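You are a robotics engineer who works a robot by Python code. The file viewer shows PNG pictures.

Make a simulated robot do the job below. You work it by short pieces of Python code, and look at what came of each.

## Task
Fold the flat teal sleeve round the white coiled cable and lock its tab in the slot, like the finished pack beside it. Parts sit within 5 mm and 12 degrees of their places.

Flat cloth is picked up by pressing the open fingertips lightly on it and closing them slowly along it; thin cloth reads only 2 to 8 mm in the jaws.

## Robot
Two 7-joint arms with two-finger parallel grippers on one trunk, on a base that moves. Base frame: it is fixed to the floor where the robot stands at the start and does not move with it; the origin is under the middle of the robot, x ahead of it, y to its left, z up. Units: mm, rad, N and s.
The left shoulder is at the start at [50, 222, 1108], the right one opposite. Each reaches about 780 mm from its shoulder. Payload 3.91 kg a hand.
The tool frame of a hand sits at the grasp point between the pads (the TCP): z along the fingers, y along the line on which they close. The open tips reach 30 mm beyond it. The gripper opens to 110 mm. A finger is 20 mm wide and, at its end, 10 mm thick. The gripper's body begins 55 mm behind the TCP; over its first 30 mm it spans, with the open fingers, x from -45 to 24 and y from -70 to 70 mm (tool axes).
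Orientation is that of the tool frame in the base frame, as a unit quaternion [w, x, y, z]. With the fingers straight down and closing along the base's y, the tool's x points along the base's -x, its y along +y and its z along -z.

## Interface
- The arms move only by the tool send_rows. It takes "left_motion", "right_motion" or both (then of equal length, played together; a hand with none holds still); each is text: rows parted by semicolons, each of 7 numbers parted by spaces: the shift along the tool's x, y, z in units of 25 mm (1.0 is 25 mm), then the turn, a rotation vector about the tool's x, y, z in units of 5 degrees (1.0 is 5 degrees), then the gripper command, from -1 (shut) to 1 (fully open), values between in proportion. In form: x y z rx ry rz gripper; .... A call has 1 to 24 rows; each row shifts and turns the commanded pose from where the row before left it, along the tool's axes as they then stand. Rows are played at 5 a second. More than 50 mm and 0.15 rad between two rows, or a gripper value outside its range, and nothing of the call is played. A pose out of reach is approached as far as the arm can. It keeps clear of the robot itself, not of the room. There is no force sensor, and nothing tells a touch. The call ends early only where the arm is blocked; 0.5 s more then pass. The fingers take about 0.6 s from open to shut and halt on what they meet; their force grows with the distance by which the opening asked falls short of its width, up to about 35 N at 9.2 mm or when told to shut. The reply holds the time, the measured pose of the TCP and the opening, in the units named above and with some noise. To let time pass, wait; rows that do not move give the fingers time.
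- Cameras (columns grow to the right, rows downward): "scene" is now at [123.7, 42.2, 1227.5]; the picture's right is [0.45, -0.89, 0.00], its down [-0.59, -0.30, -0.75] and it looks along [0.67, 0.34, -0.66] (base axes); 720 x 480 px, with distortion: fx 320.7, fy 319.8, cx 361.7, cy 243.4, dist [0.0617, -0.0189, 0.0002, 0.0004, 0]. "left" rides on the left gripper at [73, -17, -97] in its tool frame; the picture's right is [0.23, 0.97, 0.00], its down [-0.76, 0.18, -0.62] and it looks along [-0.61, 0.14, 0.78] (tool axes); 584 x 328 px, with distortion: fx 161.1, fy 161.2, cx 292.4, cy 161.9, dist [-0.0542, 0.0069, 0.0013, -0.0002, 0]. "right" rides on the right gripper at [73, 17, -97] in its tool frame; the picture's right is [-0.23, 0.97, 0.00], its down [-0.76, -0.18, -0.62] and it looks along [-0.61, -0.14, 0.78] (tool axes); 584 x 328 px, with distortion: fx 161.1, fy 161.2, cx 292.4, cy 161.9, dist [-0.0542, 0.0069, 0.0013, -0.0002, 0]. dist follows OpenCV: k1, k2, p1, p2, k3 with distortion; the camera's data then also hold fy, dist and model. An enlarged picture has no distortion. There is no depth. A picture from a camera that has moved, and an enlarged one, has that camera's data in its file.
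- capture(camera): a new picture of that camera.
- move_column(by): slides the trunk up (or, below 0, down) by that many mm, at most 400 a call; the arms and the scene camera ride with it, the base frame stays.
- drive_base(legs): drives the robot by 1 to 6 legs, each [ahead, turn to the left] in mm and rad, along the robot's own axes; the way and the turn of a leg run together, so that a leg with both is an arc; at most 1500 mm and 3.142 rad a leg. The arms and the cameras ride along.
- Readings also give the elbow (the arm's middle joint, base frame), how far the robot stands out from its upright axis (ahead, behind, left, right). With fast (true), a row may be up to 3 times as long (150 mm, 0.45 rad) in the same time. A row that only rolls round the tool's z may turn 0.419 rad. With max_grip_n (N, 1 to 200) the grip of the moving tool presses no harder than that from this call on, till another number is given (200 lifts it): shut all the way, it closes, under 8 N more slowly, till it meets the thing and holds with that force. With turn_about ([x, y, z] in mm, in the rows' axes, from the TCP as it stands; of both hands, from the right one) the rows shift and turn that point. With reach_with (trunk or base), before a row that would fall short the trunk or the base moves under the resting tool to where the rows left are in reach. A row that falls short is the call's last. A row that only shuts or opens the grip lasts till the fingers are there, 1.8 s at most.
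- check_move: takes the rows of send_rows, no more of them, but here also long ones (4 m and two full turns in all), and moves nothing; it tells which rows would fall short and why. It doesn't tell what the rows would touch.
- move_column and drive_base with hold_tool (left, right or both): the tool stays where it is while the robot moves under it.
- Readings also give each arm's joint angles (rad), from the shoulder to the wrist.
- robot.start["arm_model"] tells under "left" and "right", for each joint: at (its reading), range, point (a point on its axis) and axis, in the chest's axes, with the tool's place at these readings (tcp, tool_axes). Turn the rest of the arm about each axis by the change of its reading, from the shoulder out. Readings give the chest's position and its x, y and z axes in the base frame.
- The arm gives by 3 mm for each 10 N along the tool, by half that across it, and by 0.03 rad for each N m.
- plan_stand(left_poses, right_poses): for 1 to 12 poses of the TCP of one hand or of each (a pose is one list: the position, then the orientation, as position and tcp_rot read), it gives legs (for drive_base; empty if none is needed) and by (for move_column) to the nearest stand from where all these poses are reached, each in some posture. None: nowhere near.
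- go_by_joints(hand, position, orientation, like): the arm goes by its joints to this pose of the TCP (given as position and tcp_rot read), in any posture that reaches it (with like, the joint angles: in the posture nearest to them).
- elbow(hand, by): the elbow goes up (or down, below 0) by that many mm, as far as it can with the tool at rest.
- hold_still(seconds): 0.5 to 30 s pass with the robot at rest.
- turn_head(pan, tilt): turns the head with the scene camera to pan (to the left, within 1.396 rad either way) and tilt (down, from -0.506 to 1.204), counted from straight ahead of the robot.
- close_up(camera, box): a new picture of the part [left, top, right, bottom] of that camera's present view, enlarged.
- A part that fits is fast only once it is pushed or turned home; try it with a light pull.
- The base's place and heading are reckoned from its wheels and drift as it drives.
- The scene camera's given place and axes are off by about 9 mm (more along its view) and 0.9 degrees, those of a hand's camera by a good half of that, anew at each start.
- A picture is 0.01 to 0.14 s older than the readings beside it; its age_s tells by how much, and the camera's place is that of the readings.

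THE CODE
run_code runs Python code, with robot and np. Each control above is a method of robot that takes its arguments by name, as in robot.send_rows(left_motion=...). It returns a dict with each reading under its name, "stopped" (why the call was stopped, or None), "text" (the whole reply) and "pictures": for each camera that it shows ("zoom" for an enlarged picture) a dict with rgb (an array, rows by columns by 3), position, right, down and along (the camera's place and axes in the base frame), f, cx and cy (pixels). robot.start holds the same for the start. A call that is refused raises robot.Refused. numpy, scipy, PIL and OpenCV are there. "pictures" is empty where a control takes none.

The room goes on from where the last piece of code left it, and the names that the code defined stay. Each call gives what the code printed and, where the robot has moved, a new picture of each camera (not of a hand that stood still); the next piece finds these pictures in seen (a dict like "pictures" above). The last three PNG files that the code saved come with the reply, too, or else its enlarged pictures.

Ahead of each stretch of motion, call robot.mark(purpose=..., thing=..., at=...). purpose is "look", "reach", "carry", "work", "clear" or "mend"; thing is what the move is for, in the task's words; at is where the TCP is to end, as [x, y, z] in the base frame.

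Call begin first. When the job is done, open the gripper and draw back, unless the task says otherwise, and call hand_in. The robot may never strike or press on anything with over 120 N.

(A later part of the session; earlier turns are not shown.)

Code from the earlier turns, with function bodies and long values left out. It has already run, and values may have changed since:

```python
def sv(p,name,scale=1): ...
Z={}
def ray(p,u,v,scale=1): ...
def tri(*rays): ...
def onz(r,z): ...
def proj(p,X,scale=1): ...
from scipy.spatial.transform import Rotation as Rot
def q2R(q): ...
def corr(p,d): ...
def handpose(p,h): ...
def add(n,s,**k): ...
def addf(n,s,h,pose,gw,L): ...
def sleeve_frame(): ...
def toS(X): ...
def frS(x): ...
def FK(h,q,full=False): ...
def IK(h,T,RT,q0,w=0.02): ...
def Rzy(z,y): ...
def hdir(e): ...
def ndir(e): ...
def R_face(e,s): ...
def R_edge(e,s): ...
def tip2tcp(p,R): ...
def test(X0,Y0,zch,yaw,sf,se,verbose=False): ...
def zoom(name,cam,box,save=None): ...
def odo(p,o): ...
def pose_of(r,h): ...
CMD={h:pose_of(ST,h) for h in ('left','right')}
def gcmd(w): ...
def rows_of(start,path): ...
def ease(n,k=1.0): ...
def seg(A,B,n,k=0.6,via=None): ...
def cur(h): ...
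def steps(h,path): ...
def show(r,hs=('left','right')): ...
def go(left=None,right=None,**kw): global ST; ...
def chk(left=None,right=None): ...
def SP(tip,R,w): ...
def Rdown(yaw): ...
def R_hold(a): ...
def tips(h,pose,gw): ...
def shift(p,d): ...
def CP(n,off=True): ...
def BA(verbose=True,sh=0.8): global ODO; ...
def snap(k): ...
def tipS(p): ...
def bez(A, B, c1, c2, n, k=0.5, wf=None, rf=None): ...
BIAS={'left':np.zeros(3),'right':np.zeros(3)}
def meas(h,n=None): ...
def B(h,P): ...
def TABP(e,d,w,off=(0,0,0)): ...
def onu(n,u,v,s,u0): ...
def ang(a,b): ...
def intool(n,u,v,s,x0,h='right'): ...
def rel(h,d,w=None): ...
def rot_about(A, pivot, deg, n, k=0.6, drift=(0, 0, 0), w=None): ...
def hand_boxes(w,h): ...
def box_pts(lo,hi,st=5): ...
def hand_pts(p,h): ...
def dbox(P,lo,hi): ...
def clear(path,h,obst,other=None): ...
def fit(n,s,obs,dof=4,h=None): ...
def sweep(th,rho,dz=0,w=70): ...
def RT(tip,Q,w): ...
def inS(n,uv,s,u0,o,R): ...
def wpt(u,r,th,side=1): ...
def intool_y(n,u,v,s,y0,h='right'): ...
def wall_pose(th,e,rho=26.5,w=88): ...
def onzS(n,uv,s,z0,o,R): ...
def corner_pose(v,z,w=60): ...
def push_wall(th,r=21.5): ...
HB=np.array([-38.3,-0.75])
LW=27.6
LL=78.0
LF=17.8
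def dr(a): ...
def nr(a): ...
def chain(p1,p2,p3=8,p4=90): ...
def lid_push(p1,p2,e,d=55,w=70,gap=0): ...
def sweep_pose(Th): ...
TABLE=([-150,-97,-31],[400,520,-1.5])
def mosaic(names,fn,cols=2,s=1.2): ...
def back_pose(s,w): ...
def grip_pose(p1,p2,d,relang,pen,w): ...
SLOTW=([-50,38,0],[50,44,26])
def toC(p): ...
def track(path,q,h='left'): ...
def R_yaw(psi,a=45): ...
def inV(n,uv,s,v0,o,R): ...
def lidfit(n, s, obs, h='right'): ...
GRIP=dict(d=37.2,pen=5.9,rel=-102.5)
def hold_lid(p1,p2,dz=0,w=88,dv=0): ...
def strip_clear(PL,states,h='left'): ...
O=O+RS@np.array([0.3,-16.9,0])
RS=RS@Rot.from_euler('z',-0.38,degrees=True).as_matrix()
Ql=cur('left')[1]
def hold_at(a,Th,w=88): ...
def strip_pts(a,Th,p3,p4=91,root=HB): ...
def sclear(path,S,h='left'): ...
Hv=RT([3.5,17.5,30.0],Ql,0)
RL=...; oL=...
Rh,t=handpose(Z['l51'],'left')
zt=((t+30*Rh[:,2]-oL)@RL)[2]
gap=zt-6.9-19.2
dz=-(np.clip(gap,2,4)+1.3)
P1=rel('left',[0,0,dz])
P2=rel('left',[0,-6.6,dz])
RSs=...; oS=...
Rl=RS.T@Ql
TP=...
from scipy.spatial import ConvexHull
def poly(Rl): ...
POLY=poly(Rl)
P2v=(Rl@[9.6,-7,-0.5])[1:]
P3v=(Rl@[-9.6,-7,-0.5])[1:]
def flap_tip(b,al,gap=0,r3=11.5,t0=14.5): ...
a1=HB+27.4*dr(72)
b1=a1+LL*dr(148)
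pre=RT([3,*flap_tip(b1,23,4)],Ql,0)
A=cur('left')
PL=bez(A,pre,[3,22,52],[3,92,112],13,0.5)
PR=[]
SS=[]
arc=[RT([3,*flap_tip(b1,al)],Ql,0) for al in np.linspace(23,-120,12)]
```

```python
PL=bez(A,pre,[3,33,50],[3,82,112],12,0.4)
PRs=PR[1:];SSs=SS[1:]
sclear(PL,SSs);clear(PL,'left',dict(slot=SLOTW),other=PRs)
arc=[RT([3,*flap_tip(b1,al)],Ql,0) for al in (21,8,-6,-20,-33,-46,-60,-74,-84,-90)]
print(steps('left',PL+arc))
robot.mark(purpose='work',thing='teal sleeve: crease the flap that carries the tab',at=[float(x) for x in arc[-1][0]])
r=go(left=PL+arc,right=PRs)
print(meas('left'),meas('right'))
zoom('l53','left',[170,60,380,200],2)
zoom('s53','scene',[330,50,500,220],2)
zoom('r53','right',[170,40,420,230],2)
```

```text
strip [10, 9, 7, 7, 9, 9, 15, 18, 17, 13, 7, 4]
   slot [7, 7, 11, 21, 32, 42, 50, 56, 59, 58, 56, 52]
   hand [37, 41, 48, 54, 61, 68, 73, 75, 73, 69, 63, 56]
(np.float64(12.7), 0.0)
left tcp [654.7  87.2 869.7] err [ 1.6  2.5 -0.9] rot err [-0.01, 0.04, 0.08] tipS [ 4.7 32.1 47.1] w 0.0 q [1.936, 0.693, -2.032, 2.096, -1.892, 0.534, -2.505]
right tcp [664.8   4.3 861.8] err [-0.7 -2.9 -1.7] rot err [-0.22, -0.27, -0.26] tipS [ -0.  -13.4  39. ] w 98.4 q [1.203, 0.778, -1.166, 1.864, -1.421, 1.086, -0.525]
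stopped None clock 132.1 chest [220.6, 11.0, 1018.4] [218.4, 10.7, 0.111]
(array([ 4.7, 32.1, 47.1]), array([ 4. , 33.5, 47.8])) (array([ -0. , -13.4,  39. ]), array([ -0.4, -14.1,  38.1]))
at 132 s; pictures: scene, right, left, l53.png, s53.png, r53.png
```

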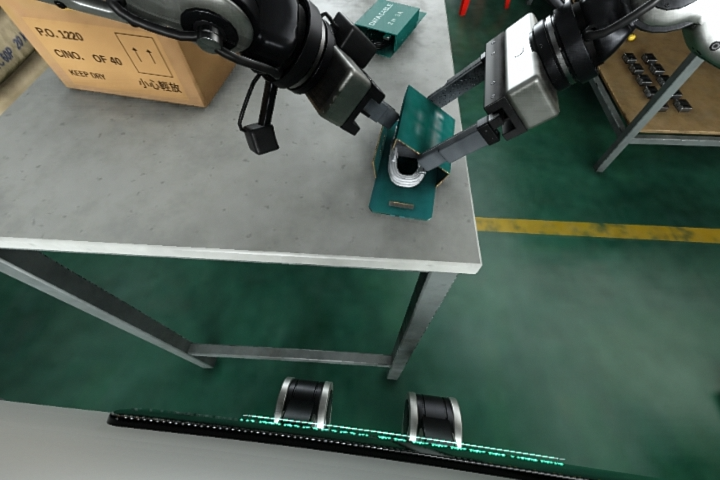

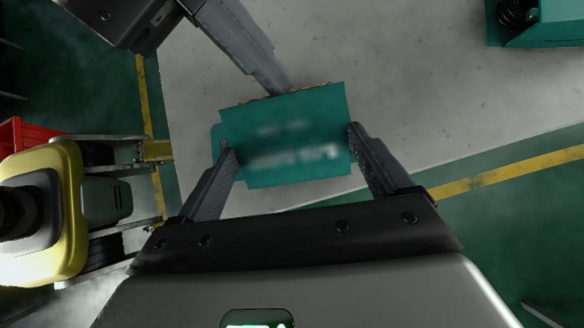

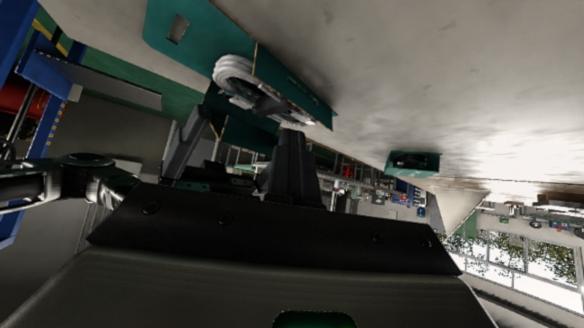

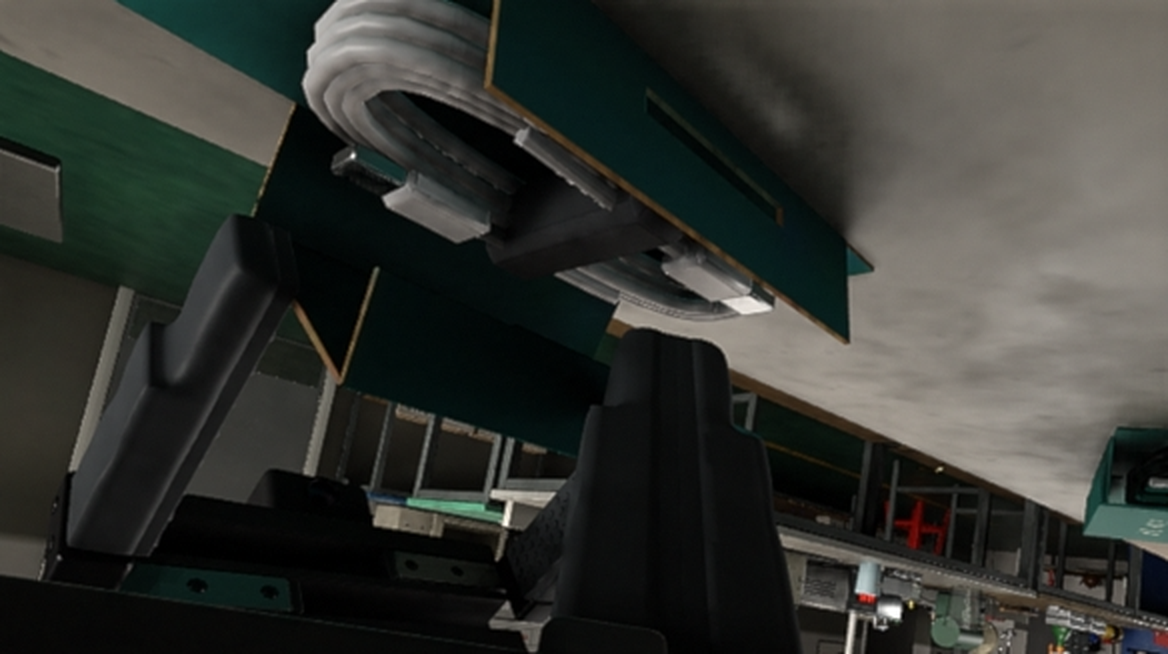

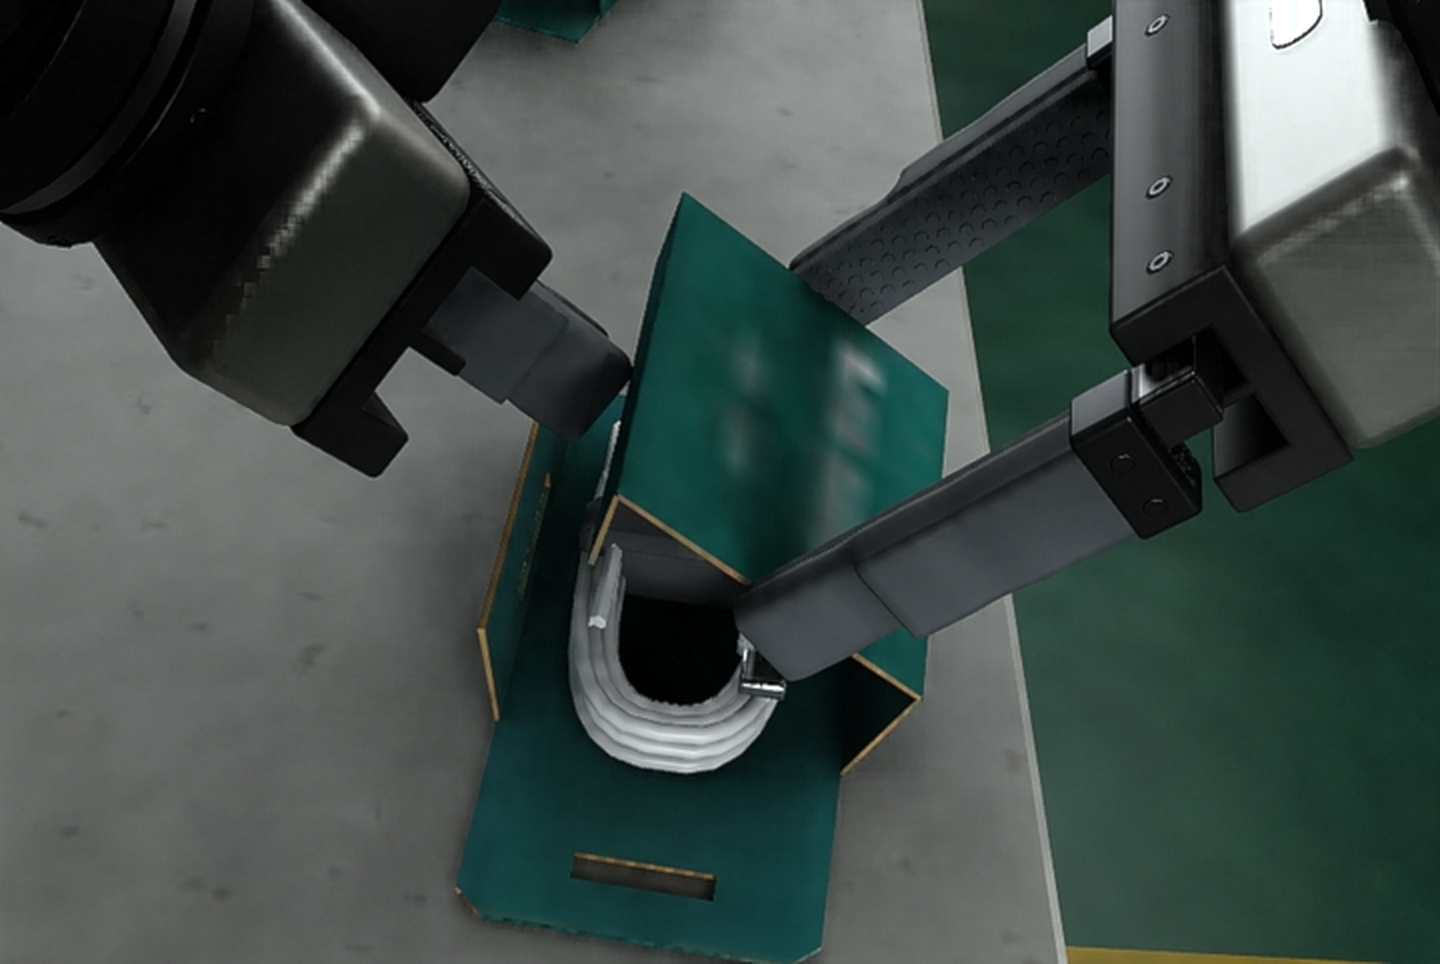

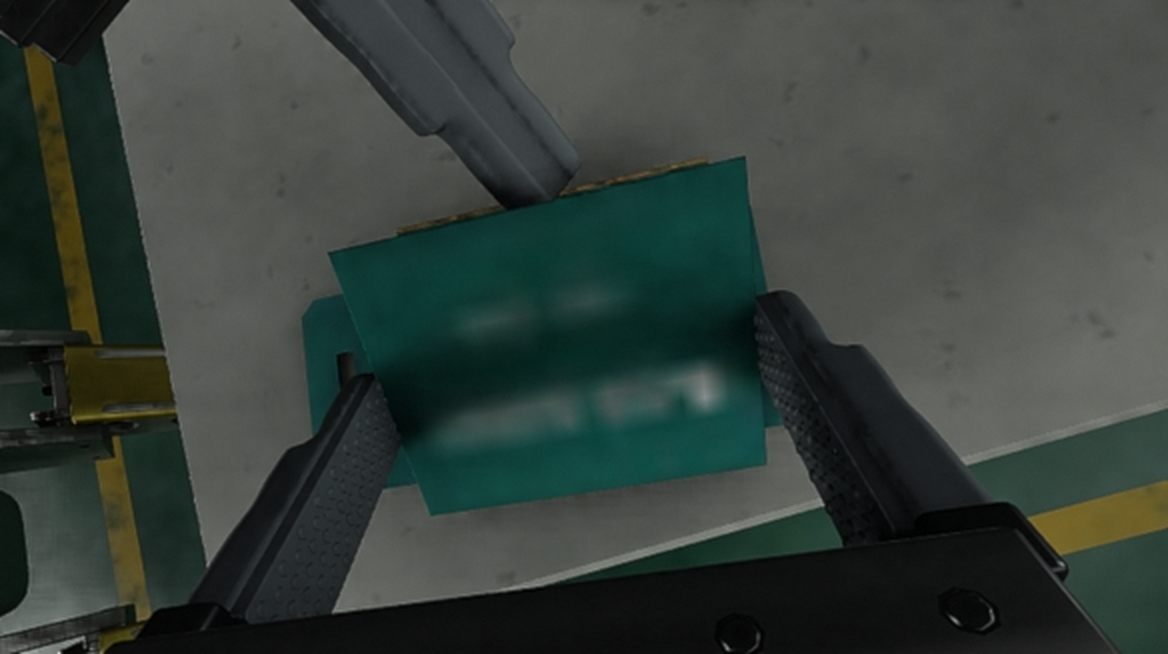

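```python
oS,RSs=fit('s53',2,[('Wnr',(498,720)),('Sn',(841,774)),('E4',(821,949)),('E2',(479,914)),('E1',(457,888)),('Hfr',(716,876)),('Hfl',(575,853))],dof=4)
def angs(n,pts,o,R,u0=-49.7):
    P={k:inS(n,uv,2,u0,o,R)[1:] for k,uv in pts.items()};A=lambda p,q:np.degrees(np.arctan2(P[q][1]-P[p][1],-(P[q][0]-P[p][0])))%360
    print({k:v.round(1).tolist() for k,v in P.items()})
    for nm,p,q in (('p1','root','a'),('Th','a','b'),('flap','b','c')):
        if p in P and q in P: print('  ',nm,round(A(p,q),1),'len',np.linalg.norm(P[q]-P[p]).round(1),end=';')
    if 'st' in P: print('  slot wall',round(180-A('sr','st'),1),end='')
    print();return P
P=angs('s53',dict(root=(843,773),a=(919,699),b=(619,496),c=(591,564),sr=(497,720),st=(481,630)),oS,RSs)
print(inS('s53',(684,192),2,49.7,oS,RSs),inS('s53',(657,262),2,49.7,oS,RSs))
zoom('l54','left',[120,0,380,180],2)
Rh,t=handpose(Z['l53'],'left')
P=angs('l53',dict(root=(295,105),a=(255,212),b=(340,384),c=(376,267)),oS,RSs)
x=lidfit('r53',2,[('bn',(329,253)),('bf',(745,156)),('an',(431,515)),('af',(766,464))])
```

```text
s53 sleeve offset [ 0.5  1.7 -1.5] [-0.11] rms 0.9
{'root': [-38.5, 0.5], 'a': [-49.1, 25.4], 'b': [17.3, 65.7], 'c': [21.2, 48.1], 'sr': [38.2, 0.0], 'st': [42.8, 26.1]}
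   p1 66.9 len 27.1;   Th 148.8 len 77.6;   flap 257.5 len 18.0;  slot wall 80.1
[49.7 17.8 66.5] [49.7 21.7 49.2]
{'root': [-40.1, 0.1], 'a': [-49.5, 22.7], 'b': [16.6, 65.9], 'c': [19.9, 47.7]}
   p1 67.4 len 24.5;   Th 146.8 len 79.0;   flap 259.8 len 18.5;
lid [-48.2  24.  149.4   8.   -0.2] rms 0.8
at 132 s; pictures: l54.png
```

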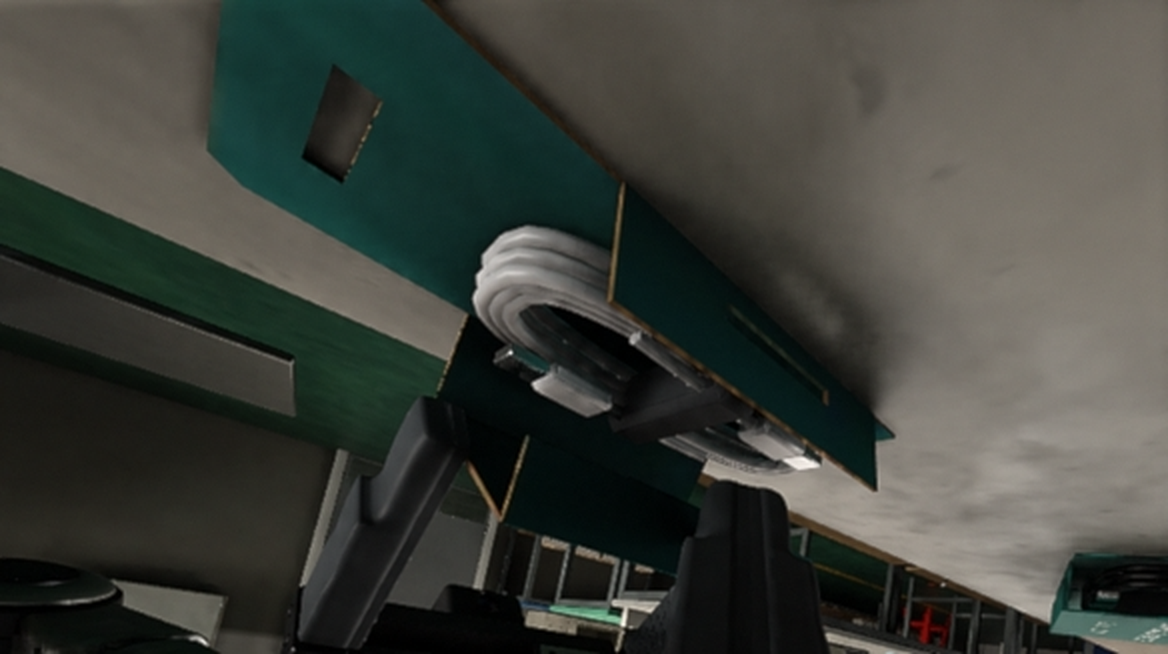

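```python
A=cur('left');P2=rel('left',[-0.5,-7.9,1.2])
robot.mark(purpose='work',thing='teal sleeve: crease the flap that carries the tab',at=[float(x) for x in P2[0]])
r=go(left=seg(A,P2,4,0.5))
zoom('s55','scene',[355,90,465,200],2)
zoom('l55','left',[120,0,380,180],2)
```

```text
left tcp [654.4  79.1 870.6] err [ 1.7  2.3 -1.2] rot err [0.24, -0.03, 0.11] tipS [ 4.2 24.1 48. ] w 0.0 q [1.927, 0.667, -2.018, 2.091, -1.915, 0.55, -2.468]
right tcp [664.9   4.3 862.2] err [-0.6 -2.9 -1.3] rot err [0.07, -0.04, -0.17] tipS [ -0.1 -13.3  39.5] w 98.4 q [1.201, 0.778, -1.164, 1.862, -1.414, 1.086, -0.532]
stopped None clock 133.2 chest [220.7, 11.0, 1018.4] [218.4, 10.7, 0.111]
at 133 s; pictures: scene, left, s55.png, l55.png
```

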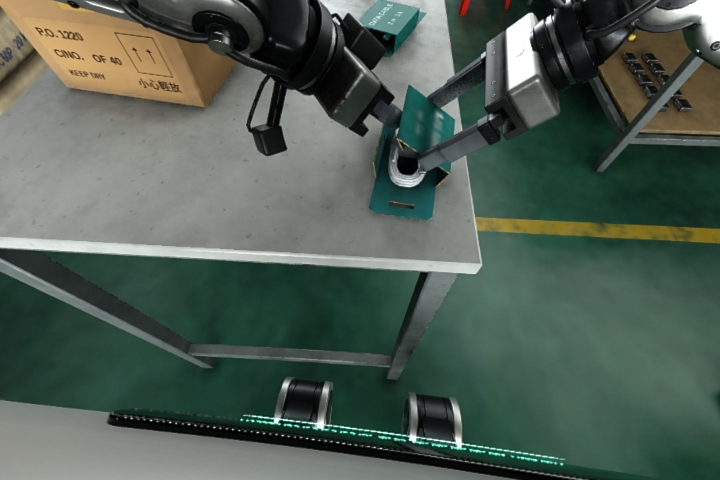

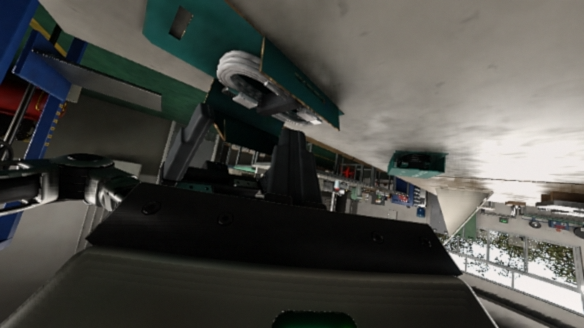

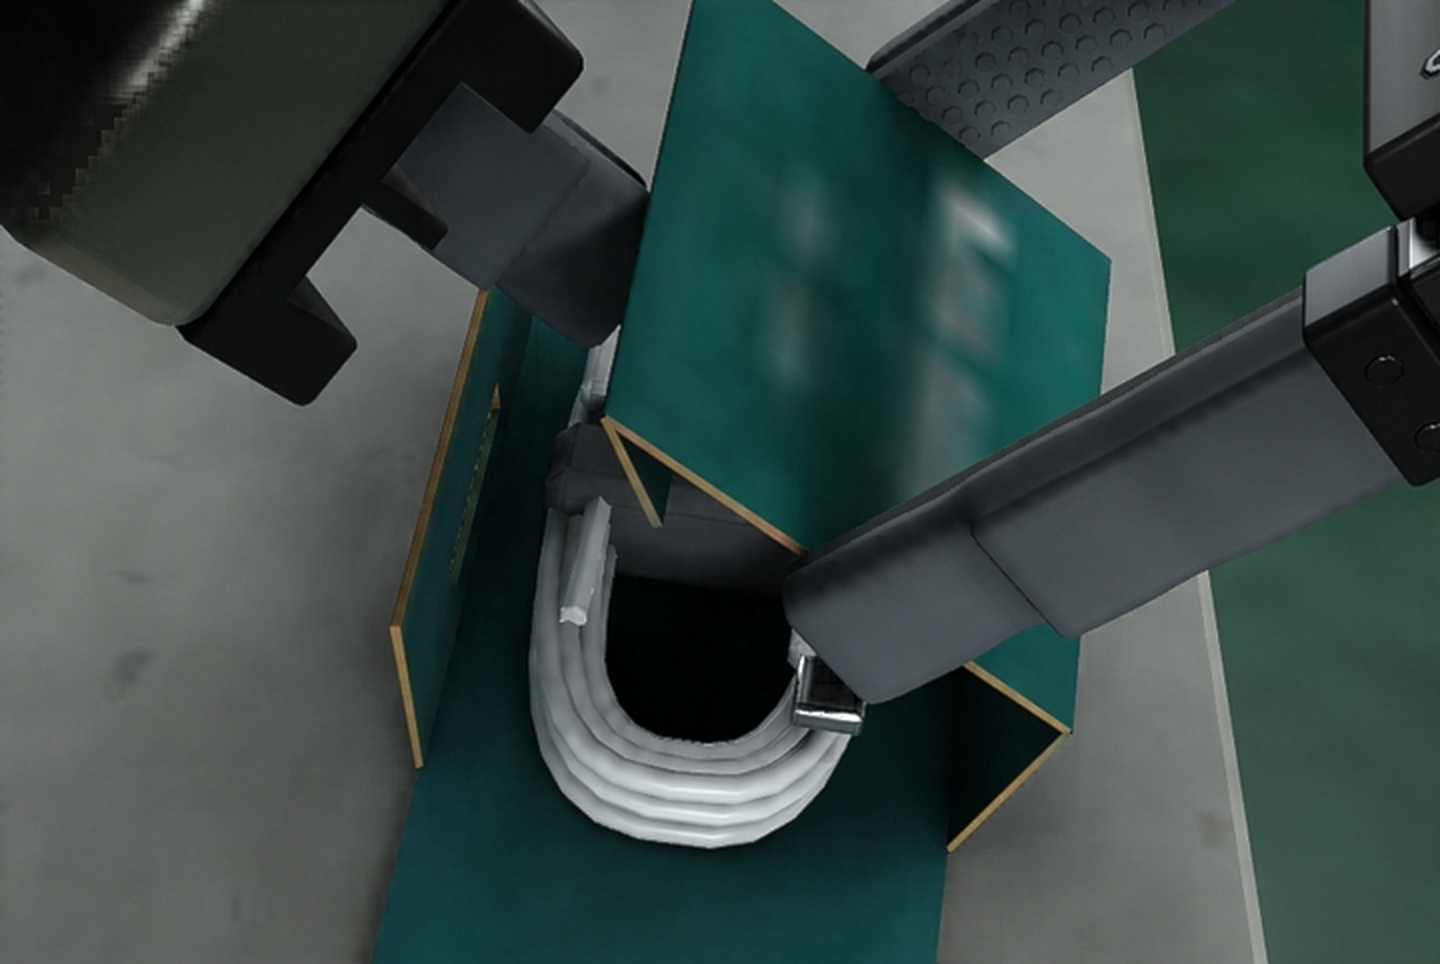

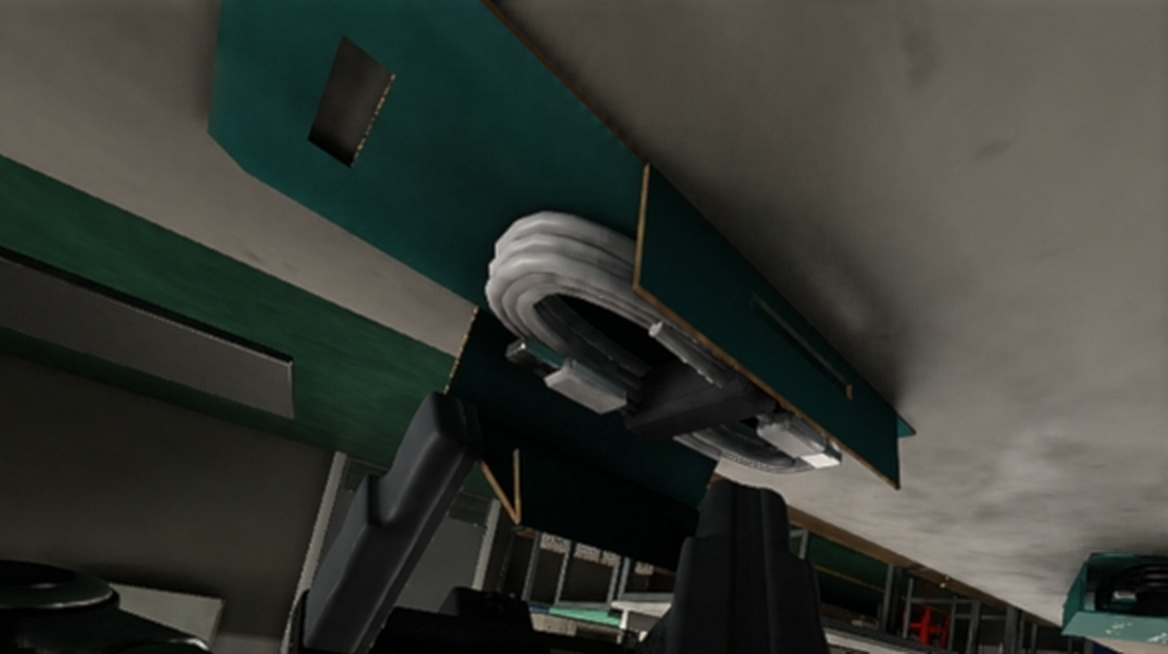

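```python
P=angs('s55',dict(root=(950,849),a=(1068,733),b=(605,419),c=(658,525),sr=(419,767),st=(395,628)),oS,RSs)
oL,RL=fit('l55',2,[('E4',(246,172)),('E3',(208,132)),('Hnl',(344,35)),('Hfl',(396,74)),('Hfr',(354,168)),('Hnr',(306,138)),('Sn',(475,306)),('Wnr',(645,165)),('Bfl',(915,434))],dof=4)
P=angs('l55',dict(root=(477,308),b=(517,523),c=(517,450),sr=(647,166),st=(637,287)),oL,RL)
print(inS('s55',(497,386),2,21,oS,RSs),inS('s55',(494,408),2,21,oS,RSs))
```

```text
{'root': [-38.6, 0.2], 'a': [-49.3, 25.6], 'b': [17.4, 66.1], 'c': [9.0, 50.7], 'sr': [38.1, -0.1], 'st': [42.6, 26.1]}
   p1 67.2 len 27.6;   Th 148.7 len 78.0;   flap 298.6 len 17.6;  slot wall 80.3
l55 sleeve offset [-1.1  2.4 -1.5] [-0.12] rms 1.6
   tip in sleeve [ 4.1 23.6 48.4] cmd [ 2.5 21.7 49.2] axes [[-0.442, 0.556, -0.704], [0.78, 0.626, 0.005], [0.444, -0.546, -0.711]]
{'root': [-38.0, 0.5], 'b': [17.6, 66.1], 'c': [10.0, 50.1], 'sr': [38.4, 0.2], 'st': [43.4, 26.4]}
   flap 295.3 len 17.7;  slot wall 79.2
[21.  39.3 10.6] [21.  39.5  6.4]
at 133 s; pictures: none, as the robot has not moved
```

```python
O=O+RS@np.array([0.2,1.9,0]);RS=RS@Rot.from_euler('z',-0.1,degrees=True).as_matrix();Rfix=Rot.from_euler('z',0.48,degrees=True).as_matrix()
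GRIP['rel']=-103.1;GRIP['u']=-0.5
BIAS['right']=np.zeros(3);h0=hold_at(HB+27.6*dr(67.2),148.6);BIAS['right']=tipS(h0)-tipS(cur('right'))
print(BIAS['right'],np.degrees(Rot.from_matrix(h0[1].T@cur('right')[1]).as_rotvec()))
A=cur('left');W=RT([3,70,11],Ql,0)
PL=bez(A,W,[3,48,46],[3,74,52],12,0.5)
PR=[cur('right')]*2;SS=[strip_pts(HB+LW*dr(67),148.6,77)]*2;L=[]
for s in ease(11,0.6):
    s=min(s,1);p1=67.2+(108-67.2)*s;Th=148.6+(161-148.6)*min(1,1.25*s)
    dz=np.interp(p1,[67,72,78,86,108],[0,0.3,-0.3,-2.0,-2.0])
    PR.append(hold_at(HB+LW*dr(p1)+np.array([0,dz]),Th));SS.append(strip_pts(HB+LW*dr(p1),Th,77));L.append(chain(p1,Th-p1,77,91)[3].round(0).tolist())
print(steps('left',PL),steps('right',PR),L)
PL+=[PL[-1]]
sclear(PL,SS);clear(PL,'left',dict(slot=SLOTW,table=TABLE),other=PR)
t=robot.check_move(left_motion=rows_of(CMD['left'],PL),right_motion=rows_of(CMD['right'],PR))['text'];print(t)
```

```text
[-0.8 -1.8 -1.8] [ 0. -0. -0.]
(np.float64(7.2), 0.0) (np.float64(3.6), 0.033) [[25.0, 46.0], [26.0, 45.0], [29.0, 44.0], [31.0, 42.0], [34.0, 40.0], [37.0, 37.0], [39.0, 35.0], [42.0, 32.0], [43.0, 32.0], [45.0, 31.0], [46.0, 31.0]]
   strip [-5, -5, -2, 1, 5, 8, 10, 11, 11, 11, 14, 16, 15]
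   slot [16, 15, 15, 14, 14, 17, 19, 19, 17, 15, 15, 14, 14]
   table [43, 43, 42, 42, 41, 39, 35, 31, 25, 18, 11, 5, 5]
   hand [43, 47, 51, 55, 58, 61, 63, 64, 64, 63, 61, 59, 58]
every row is in reach
at 133 s; pictures: scene
```

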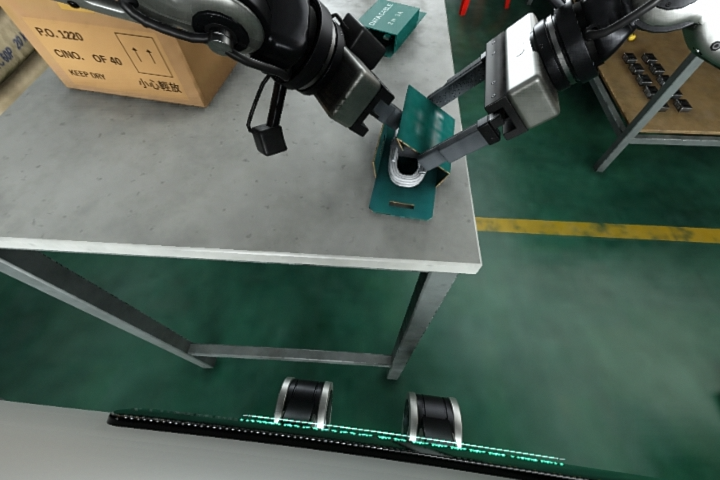

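```python
PR=[cur('right')]*2
for s in ease(11,0.6):
    s=min(s,1);p1=67.2+(108-67.2)*s;Th=148.6+(161-148.6)*min(1,1.25*s)
    dz=np.interp(p1,[67,72,78,86,108],[0,0.2,-0.6,-3.0,-3.0])
    PR.append(hold_at(HB+LW*dr(p1)+np.array([0,dz]),Th))
robot.mark(purpose='work',thing='teal sleeve: bring the flap and tab over the slot wall',at=[float(x) for x in PR[-1][0]])
r=go(left=PL,right=PR)
print(meas('left'),meas('right'))
zoom('s56','scene',[345,85,475,220],2)
zoom('l56','left',[130,60,340,180],2)
zoom('r56','right',[170,40,420,230],2)
```

```text
left tcp [652.1 129.2 833.2] err [-0.4  2.2 -0.4] rot err [0.17, -0.05, -0.07] tipS [ 2.6 72.3 10.6] w 0.0 q [1.873, 0.806, -2.107, 2.098, -1.932, 0.457, -2.621]
right tcp [664.8  32.5 859.3] err [-0.1 -1.2  1.8] rot err [-0.1, -0.2, -0.26] tipS [ 0.3  7.8 32.5] w 98.4 q [1.339, 0.611, -1.265, 1.796, -1.536, 1.248, -0.354]
stopped None clock 136.1 chest [220.3, 11.1, 1018.2] [218.3, 10.7, 0.111]
(array([ 2.6, 72.3, 10.6]), array([ 3.2, 71.7,  9.4])) (array([ 0.3,  7.8, 32.5]), array([ 0.3,  7.3, 32.5]))
at 136 s; pictures: scene, right, left, s56.png, l56.png, r56.png
```

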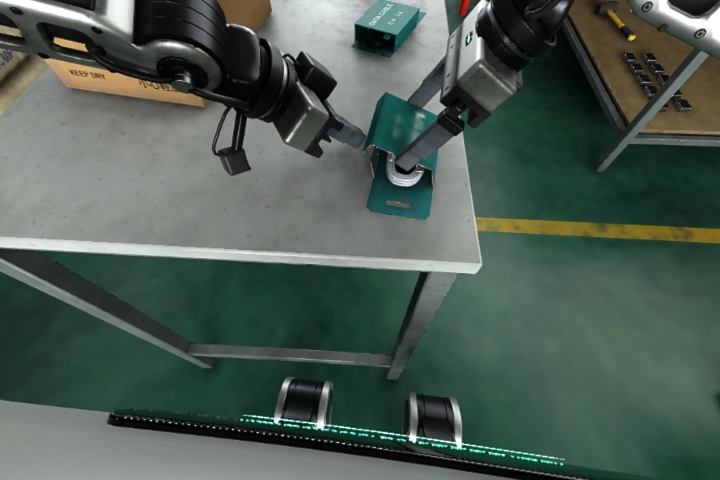

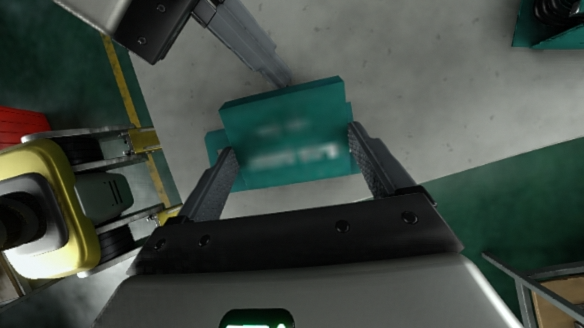

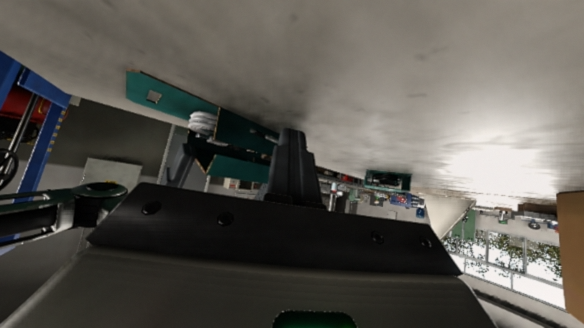

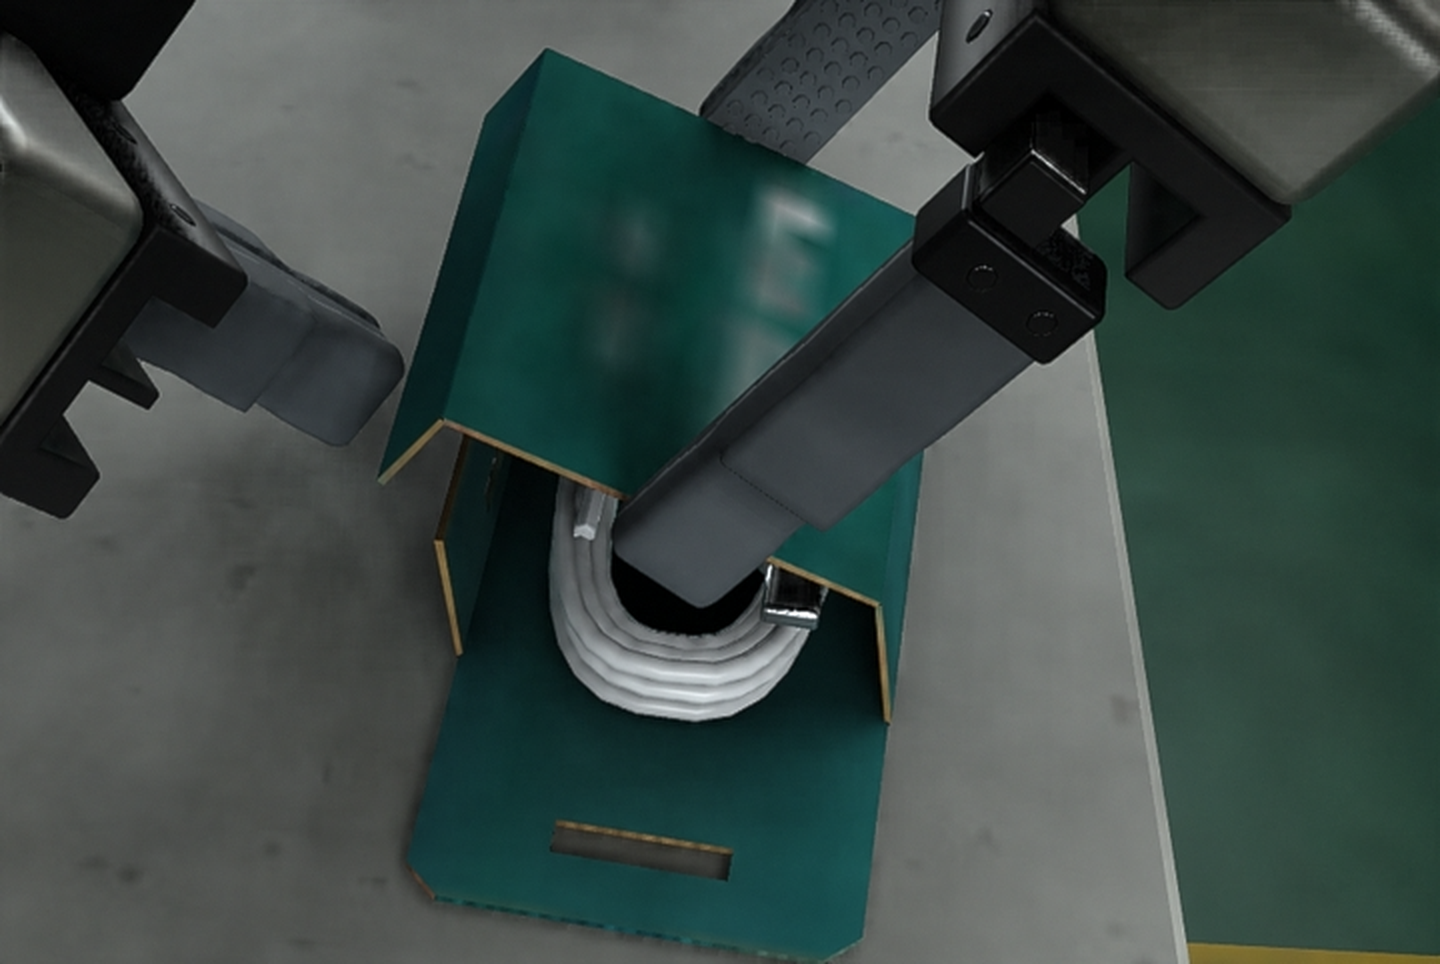

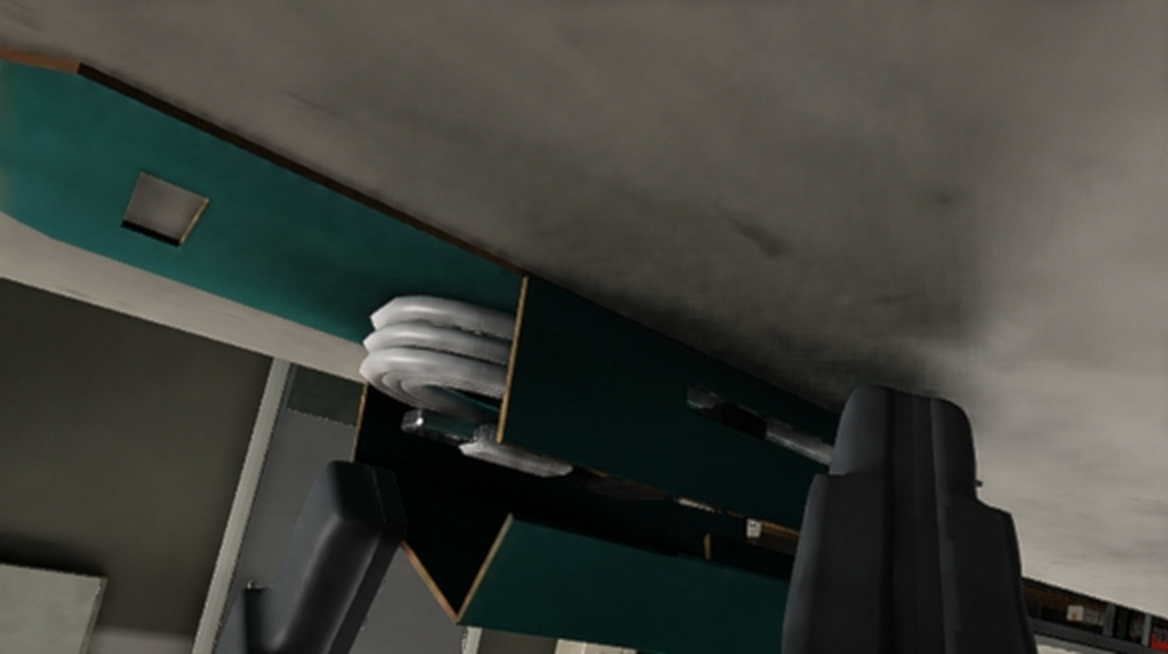

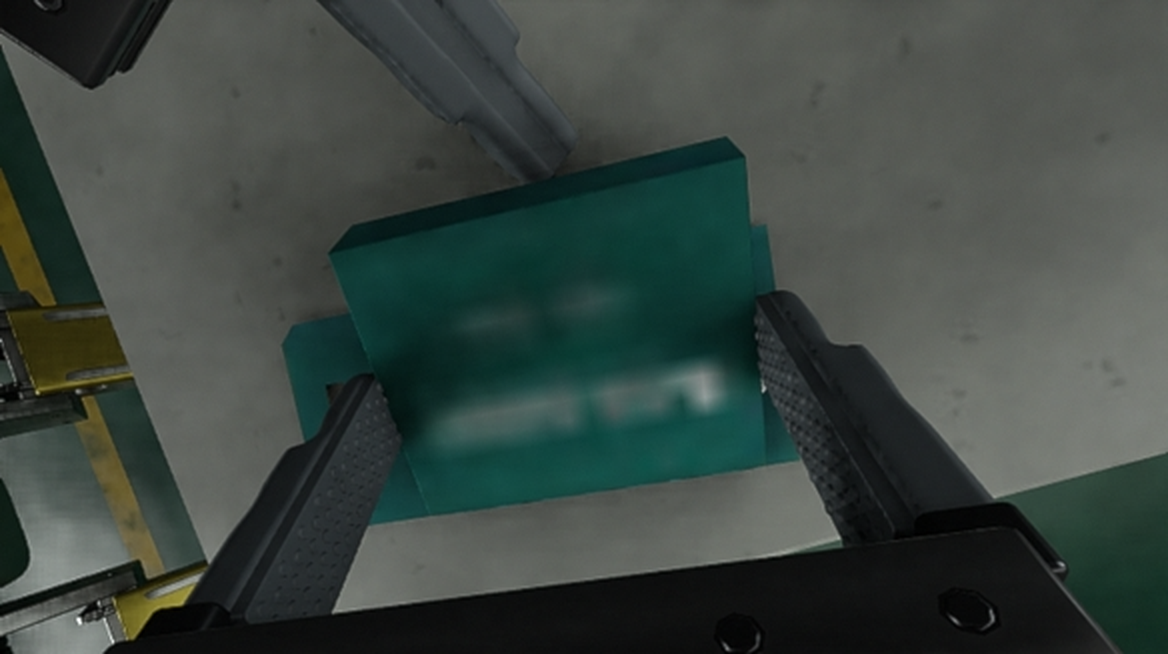

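```python
oS,RSs=fit('s56',2,[('Wnr',(460,654)),('Sn',(888,723)),('E4',(862,938)),('E2',(436,895)),('E1',(409,864)),('Hfr',(732,848)),('Hfl',(557,821))],dof=4)
P=angs('s56',dict(root=(887,722),a=(878,605),b=(444,422),c=(381,483),sr=(459,654),st=(439,542)),oS,RSs)
print(inS('s56',(547,49),2,49.7,oS,RSs),inS('s56',(486,119),2,49.7,oS,RSs))
oL,RL=fit('l56',2,[('E4',(50,238)),('E1',(78,73)),('Hnl',(141,171)),('Hfl',(210,199)),('Hfr',(180,247)),('Hnr',(121,225)),('Sn',(364,383)),('Wnr',(523,277))],dof=4)
P2_=angs('l56',dict(root=(365,383),b=(458,621),c=(512,515),sr=(526,277),st=(499,441)),oL,RL)
zoom('l57','left',[200,120,280,175],2)
x=lidfit('r56',2,[('bn',(329,253)),('bf',(745,156)),('an',(431,515)),('af',(766,466)),('cn',(353,225)),('cf',(727,137))])
oR,RR=fit('r56',2,[('Bfl',(766,225)),('E1',(293,325)),('E2',(283,344))],dof=3)
```

```text
s56 sleeve offset [ 1.7  2.8 -2.7] [0.03] rms 0.9
{'root': [-38.0, -0.1], 'a': [-31.3, 26.9], 'b': [42.7, 51.9], 'c': [52.9, 37.2], 'sr': [38.3, 0.2], 'st': [42.7, 26.1]}
   p1 103.9 len 27.8;   Th 161.4 len 78.1;   flap 235.3 len 17.8;  slot wall 80.4
[49.7 42.7 53.2] [49.7 53.2 37.6]
l56 sleeve offset [-0.5  4.4 -0.7] [-0.17] rms 8.5
   tip in sleeve [ 3.5 67.3 10.1] cmd [ 3. 70. 11.] axes [[-0.443, 0.554, -0.705], [0.78, 0.626, 0.002], [0.442, -0.549, -0.709]]
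{'root': [-37.7, 6.9], 'b': [42.0, 50.6], 'c': [51.7, 35.7], 'sr': [37.1, -0.8], 'st': [41.5, 24.9]}
   flap 236.8 len 17.8;  slot wall 80.3
lid [-28.   28.2 176.5 -84.4   0.5] rms 14.5
r56 sleeve offset [ 0.3  2.2 -0.9] [] rms 0.8
   tip in sleeve [-0.   5.2 33.4] cmd [ 0.3  9.1 30.8] axes [[-0.005, 0.848, 0.53], [1.0, 0.002, 0.006], [0.004, 0.53, -0.848]]
at 136 s; pictures: l57.png
```

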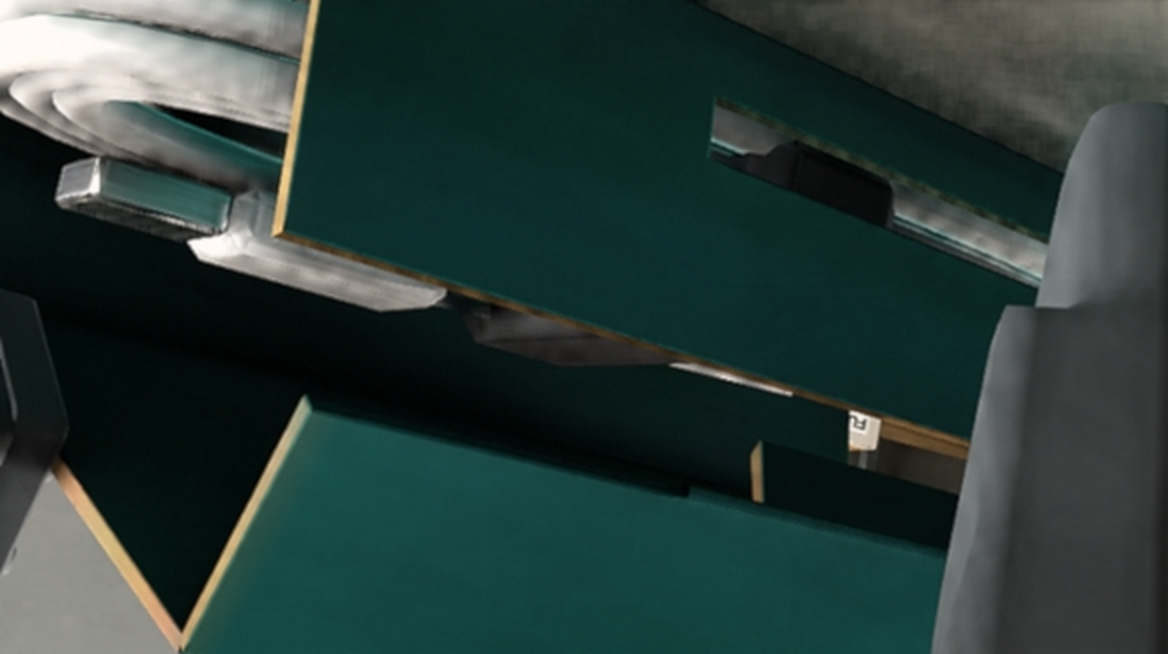

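```python
oL,RL=fit('l56',2,[('E4',(50,238)),('E1',(78,73)),('Hnl',(141,171)),('Hfl',(210,199)),('Hfr',(180,247)),('Hnr',(121,225)),('Wnr',(523,277))],dof=4)
P2_=angs('l57',dict(b=(181,648),c=(305,398),st=(279,235),sr=(312,0)),oL,RL)
print('tab',inS('l57',(757,443),2,-15,oL,RL),inS('l57',(759,500),2,-18.7,oL,RL),'slot',inS('l57',(715,97),2,-21,oL,RL),inS('l57',(708,157),2,-21,oL,RL))
O=O+RS@np.array([0.2,2.5,0])
GRIP['u']=-0.7;GRIP['rel']=-103.4
a0=HB+LW*dr(104)
BIAS['right']=np.zeros(3);h0=hold_at(a0,161.3);BIAS['right']=tipS(h0)-tipS(cur('right'))
print(BIAS['right'],np.degrees(Rot.from_matrix(h0[1].T@cur('right')[1]).as_rotvec()))
PR=[hold_at(a0+np.array([0.5,0.2])*min(1,3*s),161.3+(179.1-161.3)*min(s,1)) for s in ease(7,0.6)]
print(steps('right',PR));clear(PR,'right',dict(coil=([-60,-25,0],[59,25,13])))
sclear([cur('left')]*3,[strip_pts(a0,Th,75) for Th in (167,173,179)])
robot.mark(purpose='work',thing='teal sleeve: lower the lid, tab in front of the slot',at=[float(x) for x in PR[-1][0]])
r=go(right=PR)
print(meas('right'))
zoom('s58','scene',[345,85,475,220],2)
zoom('l58','left',[120,60,330,180],2)
zoom('l59','left',[205,100,285,160],2)
```

```text
l56 sleeve offset [-0.5  2.4 -1.7] [-0.16] rms 1.4
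   tip in sleeve [ 3.5 69.2 11.2] cmd [ 3. 70. 11.] axes [[-0.443, 0.554, -0.705], [0.78, 0.626, 0.002], [0.442, -0.549, -0.709]]
{'b': [43.6, 52.0], 'c': [53.1, 36.7], 'st': [43.7, 26.4], 'sr': [40.1, 10.5]}
   flap 238.0 len 18.1;  slot wall 77.1
tab [-15.   46.3  31.3] [-18.7  53.5  36.2] slot [-21.   41.1   6.3] [-21.   41.9  11. ]
[-0.8 -1.1  1.6] [0. 0. 0.]
(np.float64(2.3), 0.059)
   coil [12, 11, 9, 7, 6, 5, 4]
   hand [58, 58, 54, 49, 44, 40, 37]
   strip [8, 3, 6]
left tcp [652.2 129.4 833.4] err [-0.3  2.4 -0.2] rot err [0.17, -0.05, -0.07] tipS [ 2.5 70.  10.8] w 0.0 q [1.874, 0.806, -2.107, 2.098, -1.93, 0.457, -2.621]
right tcp [663.6  42.3 852. ] err [-1.1 -0.6  2.2] rot err [-0.25, -0.1, -0.1] tipS [-0.9  6.5 21.6] w 98.4 q [1.471, 0.428, -1.386, 1.677, -1.588, 1.484, -0.248]
stopped None clock 137.9 chest [220.4, 11.1, 1018.2] [218.3, 10.7, 0.111]
(array([-0.9,  6.5, 21.6]), array([-1.6,  6.9, 20.5]))
at 138 s; pictures: scene, right, s58.png, l58.png, l59.png
```

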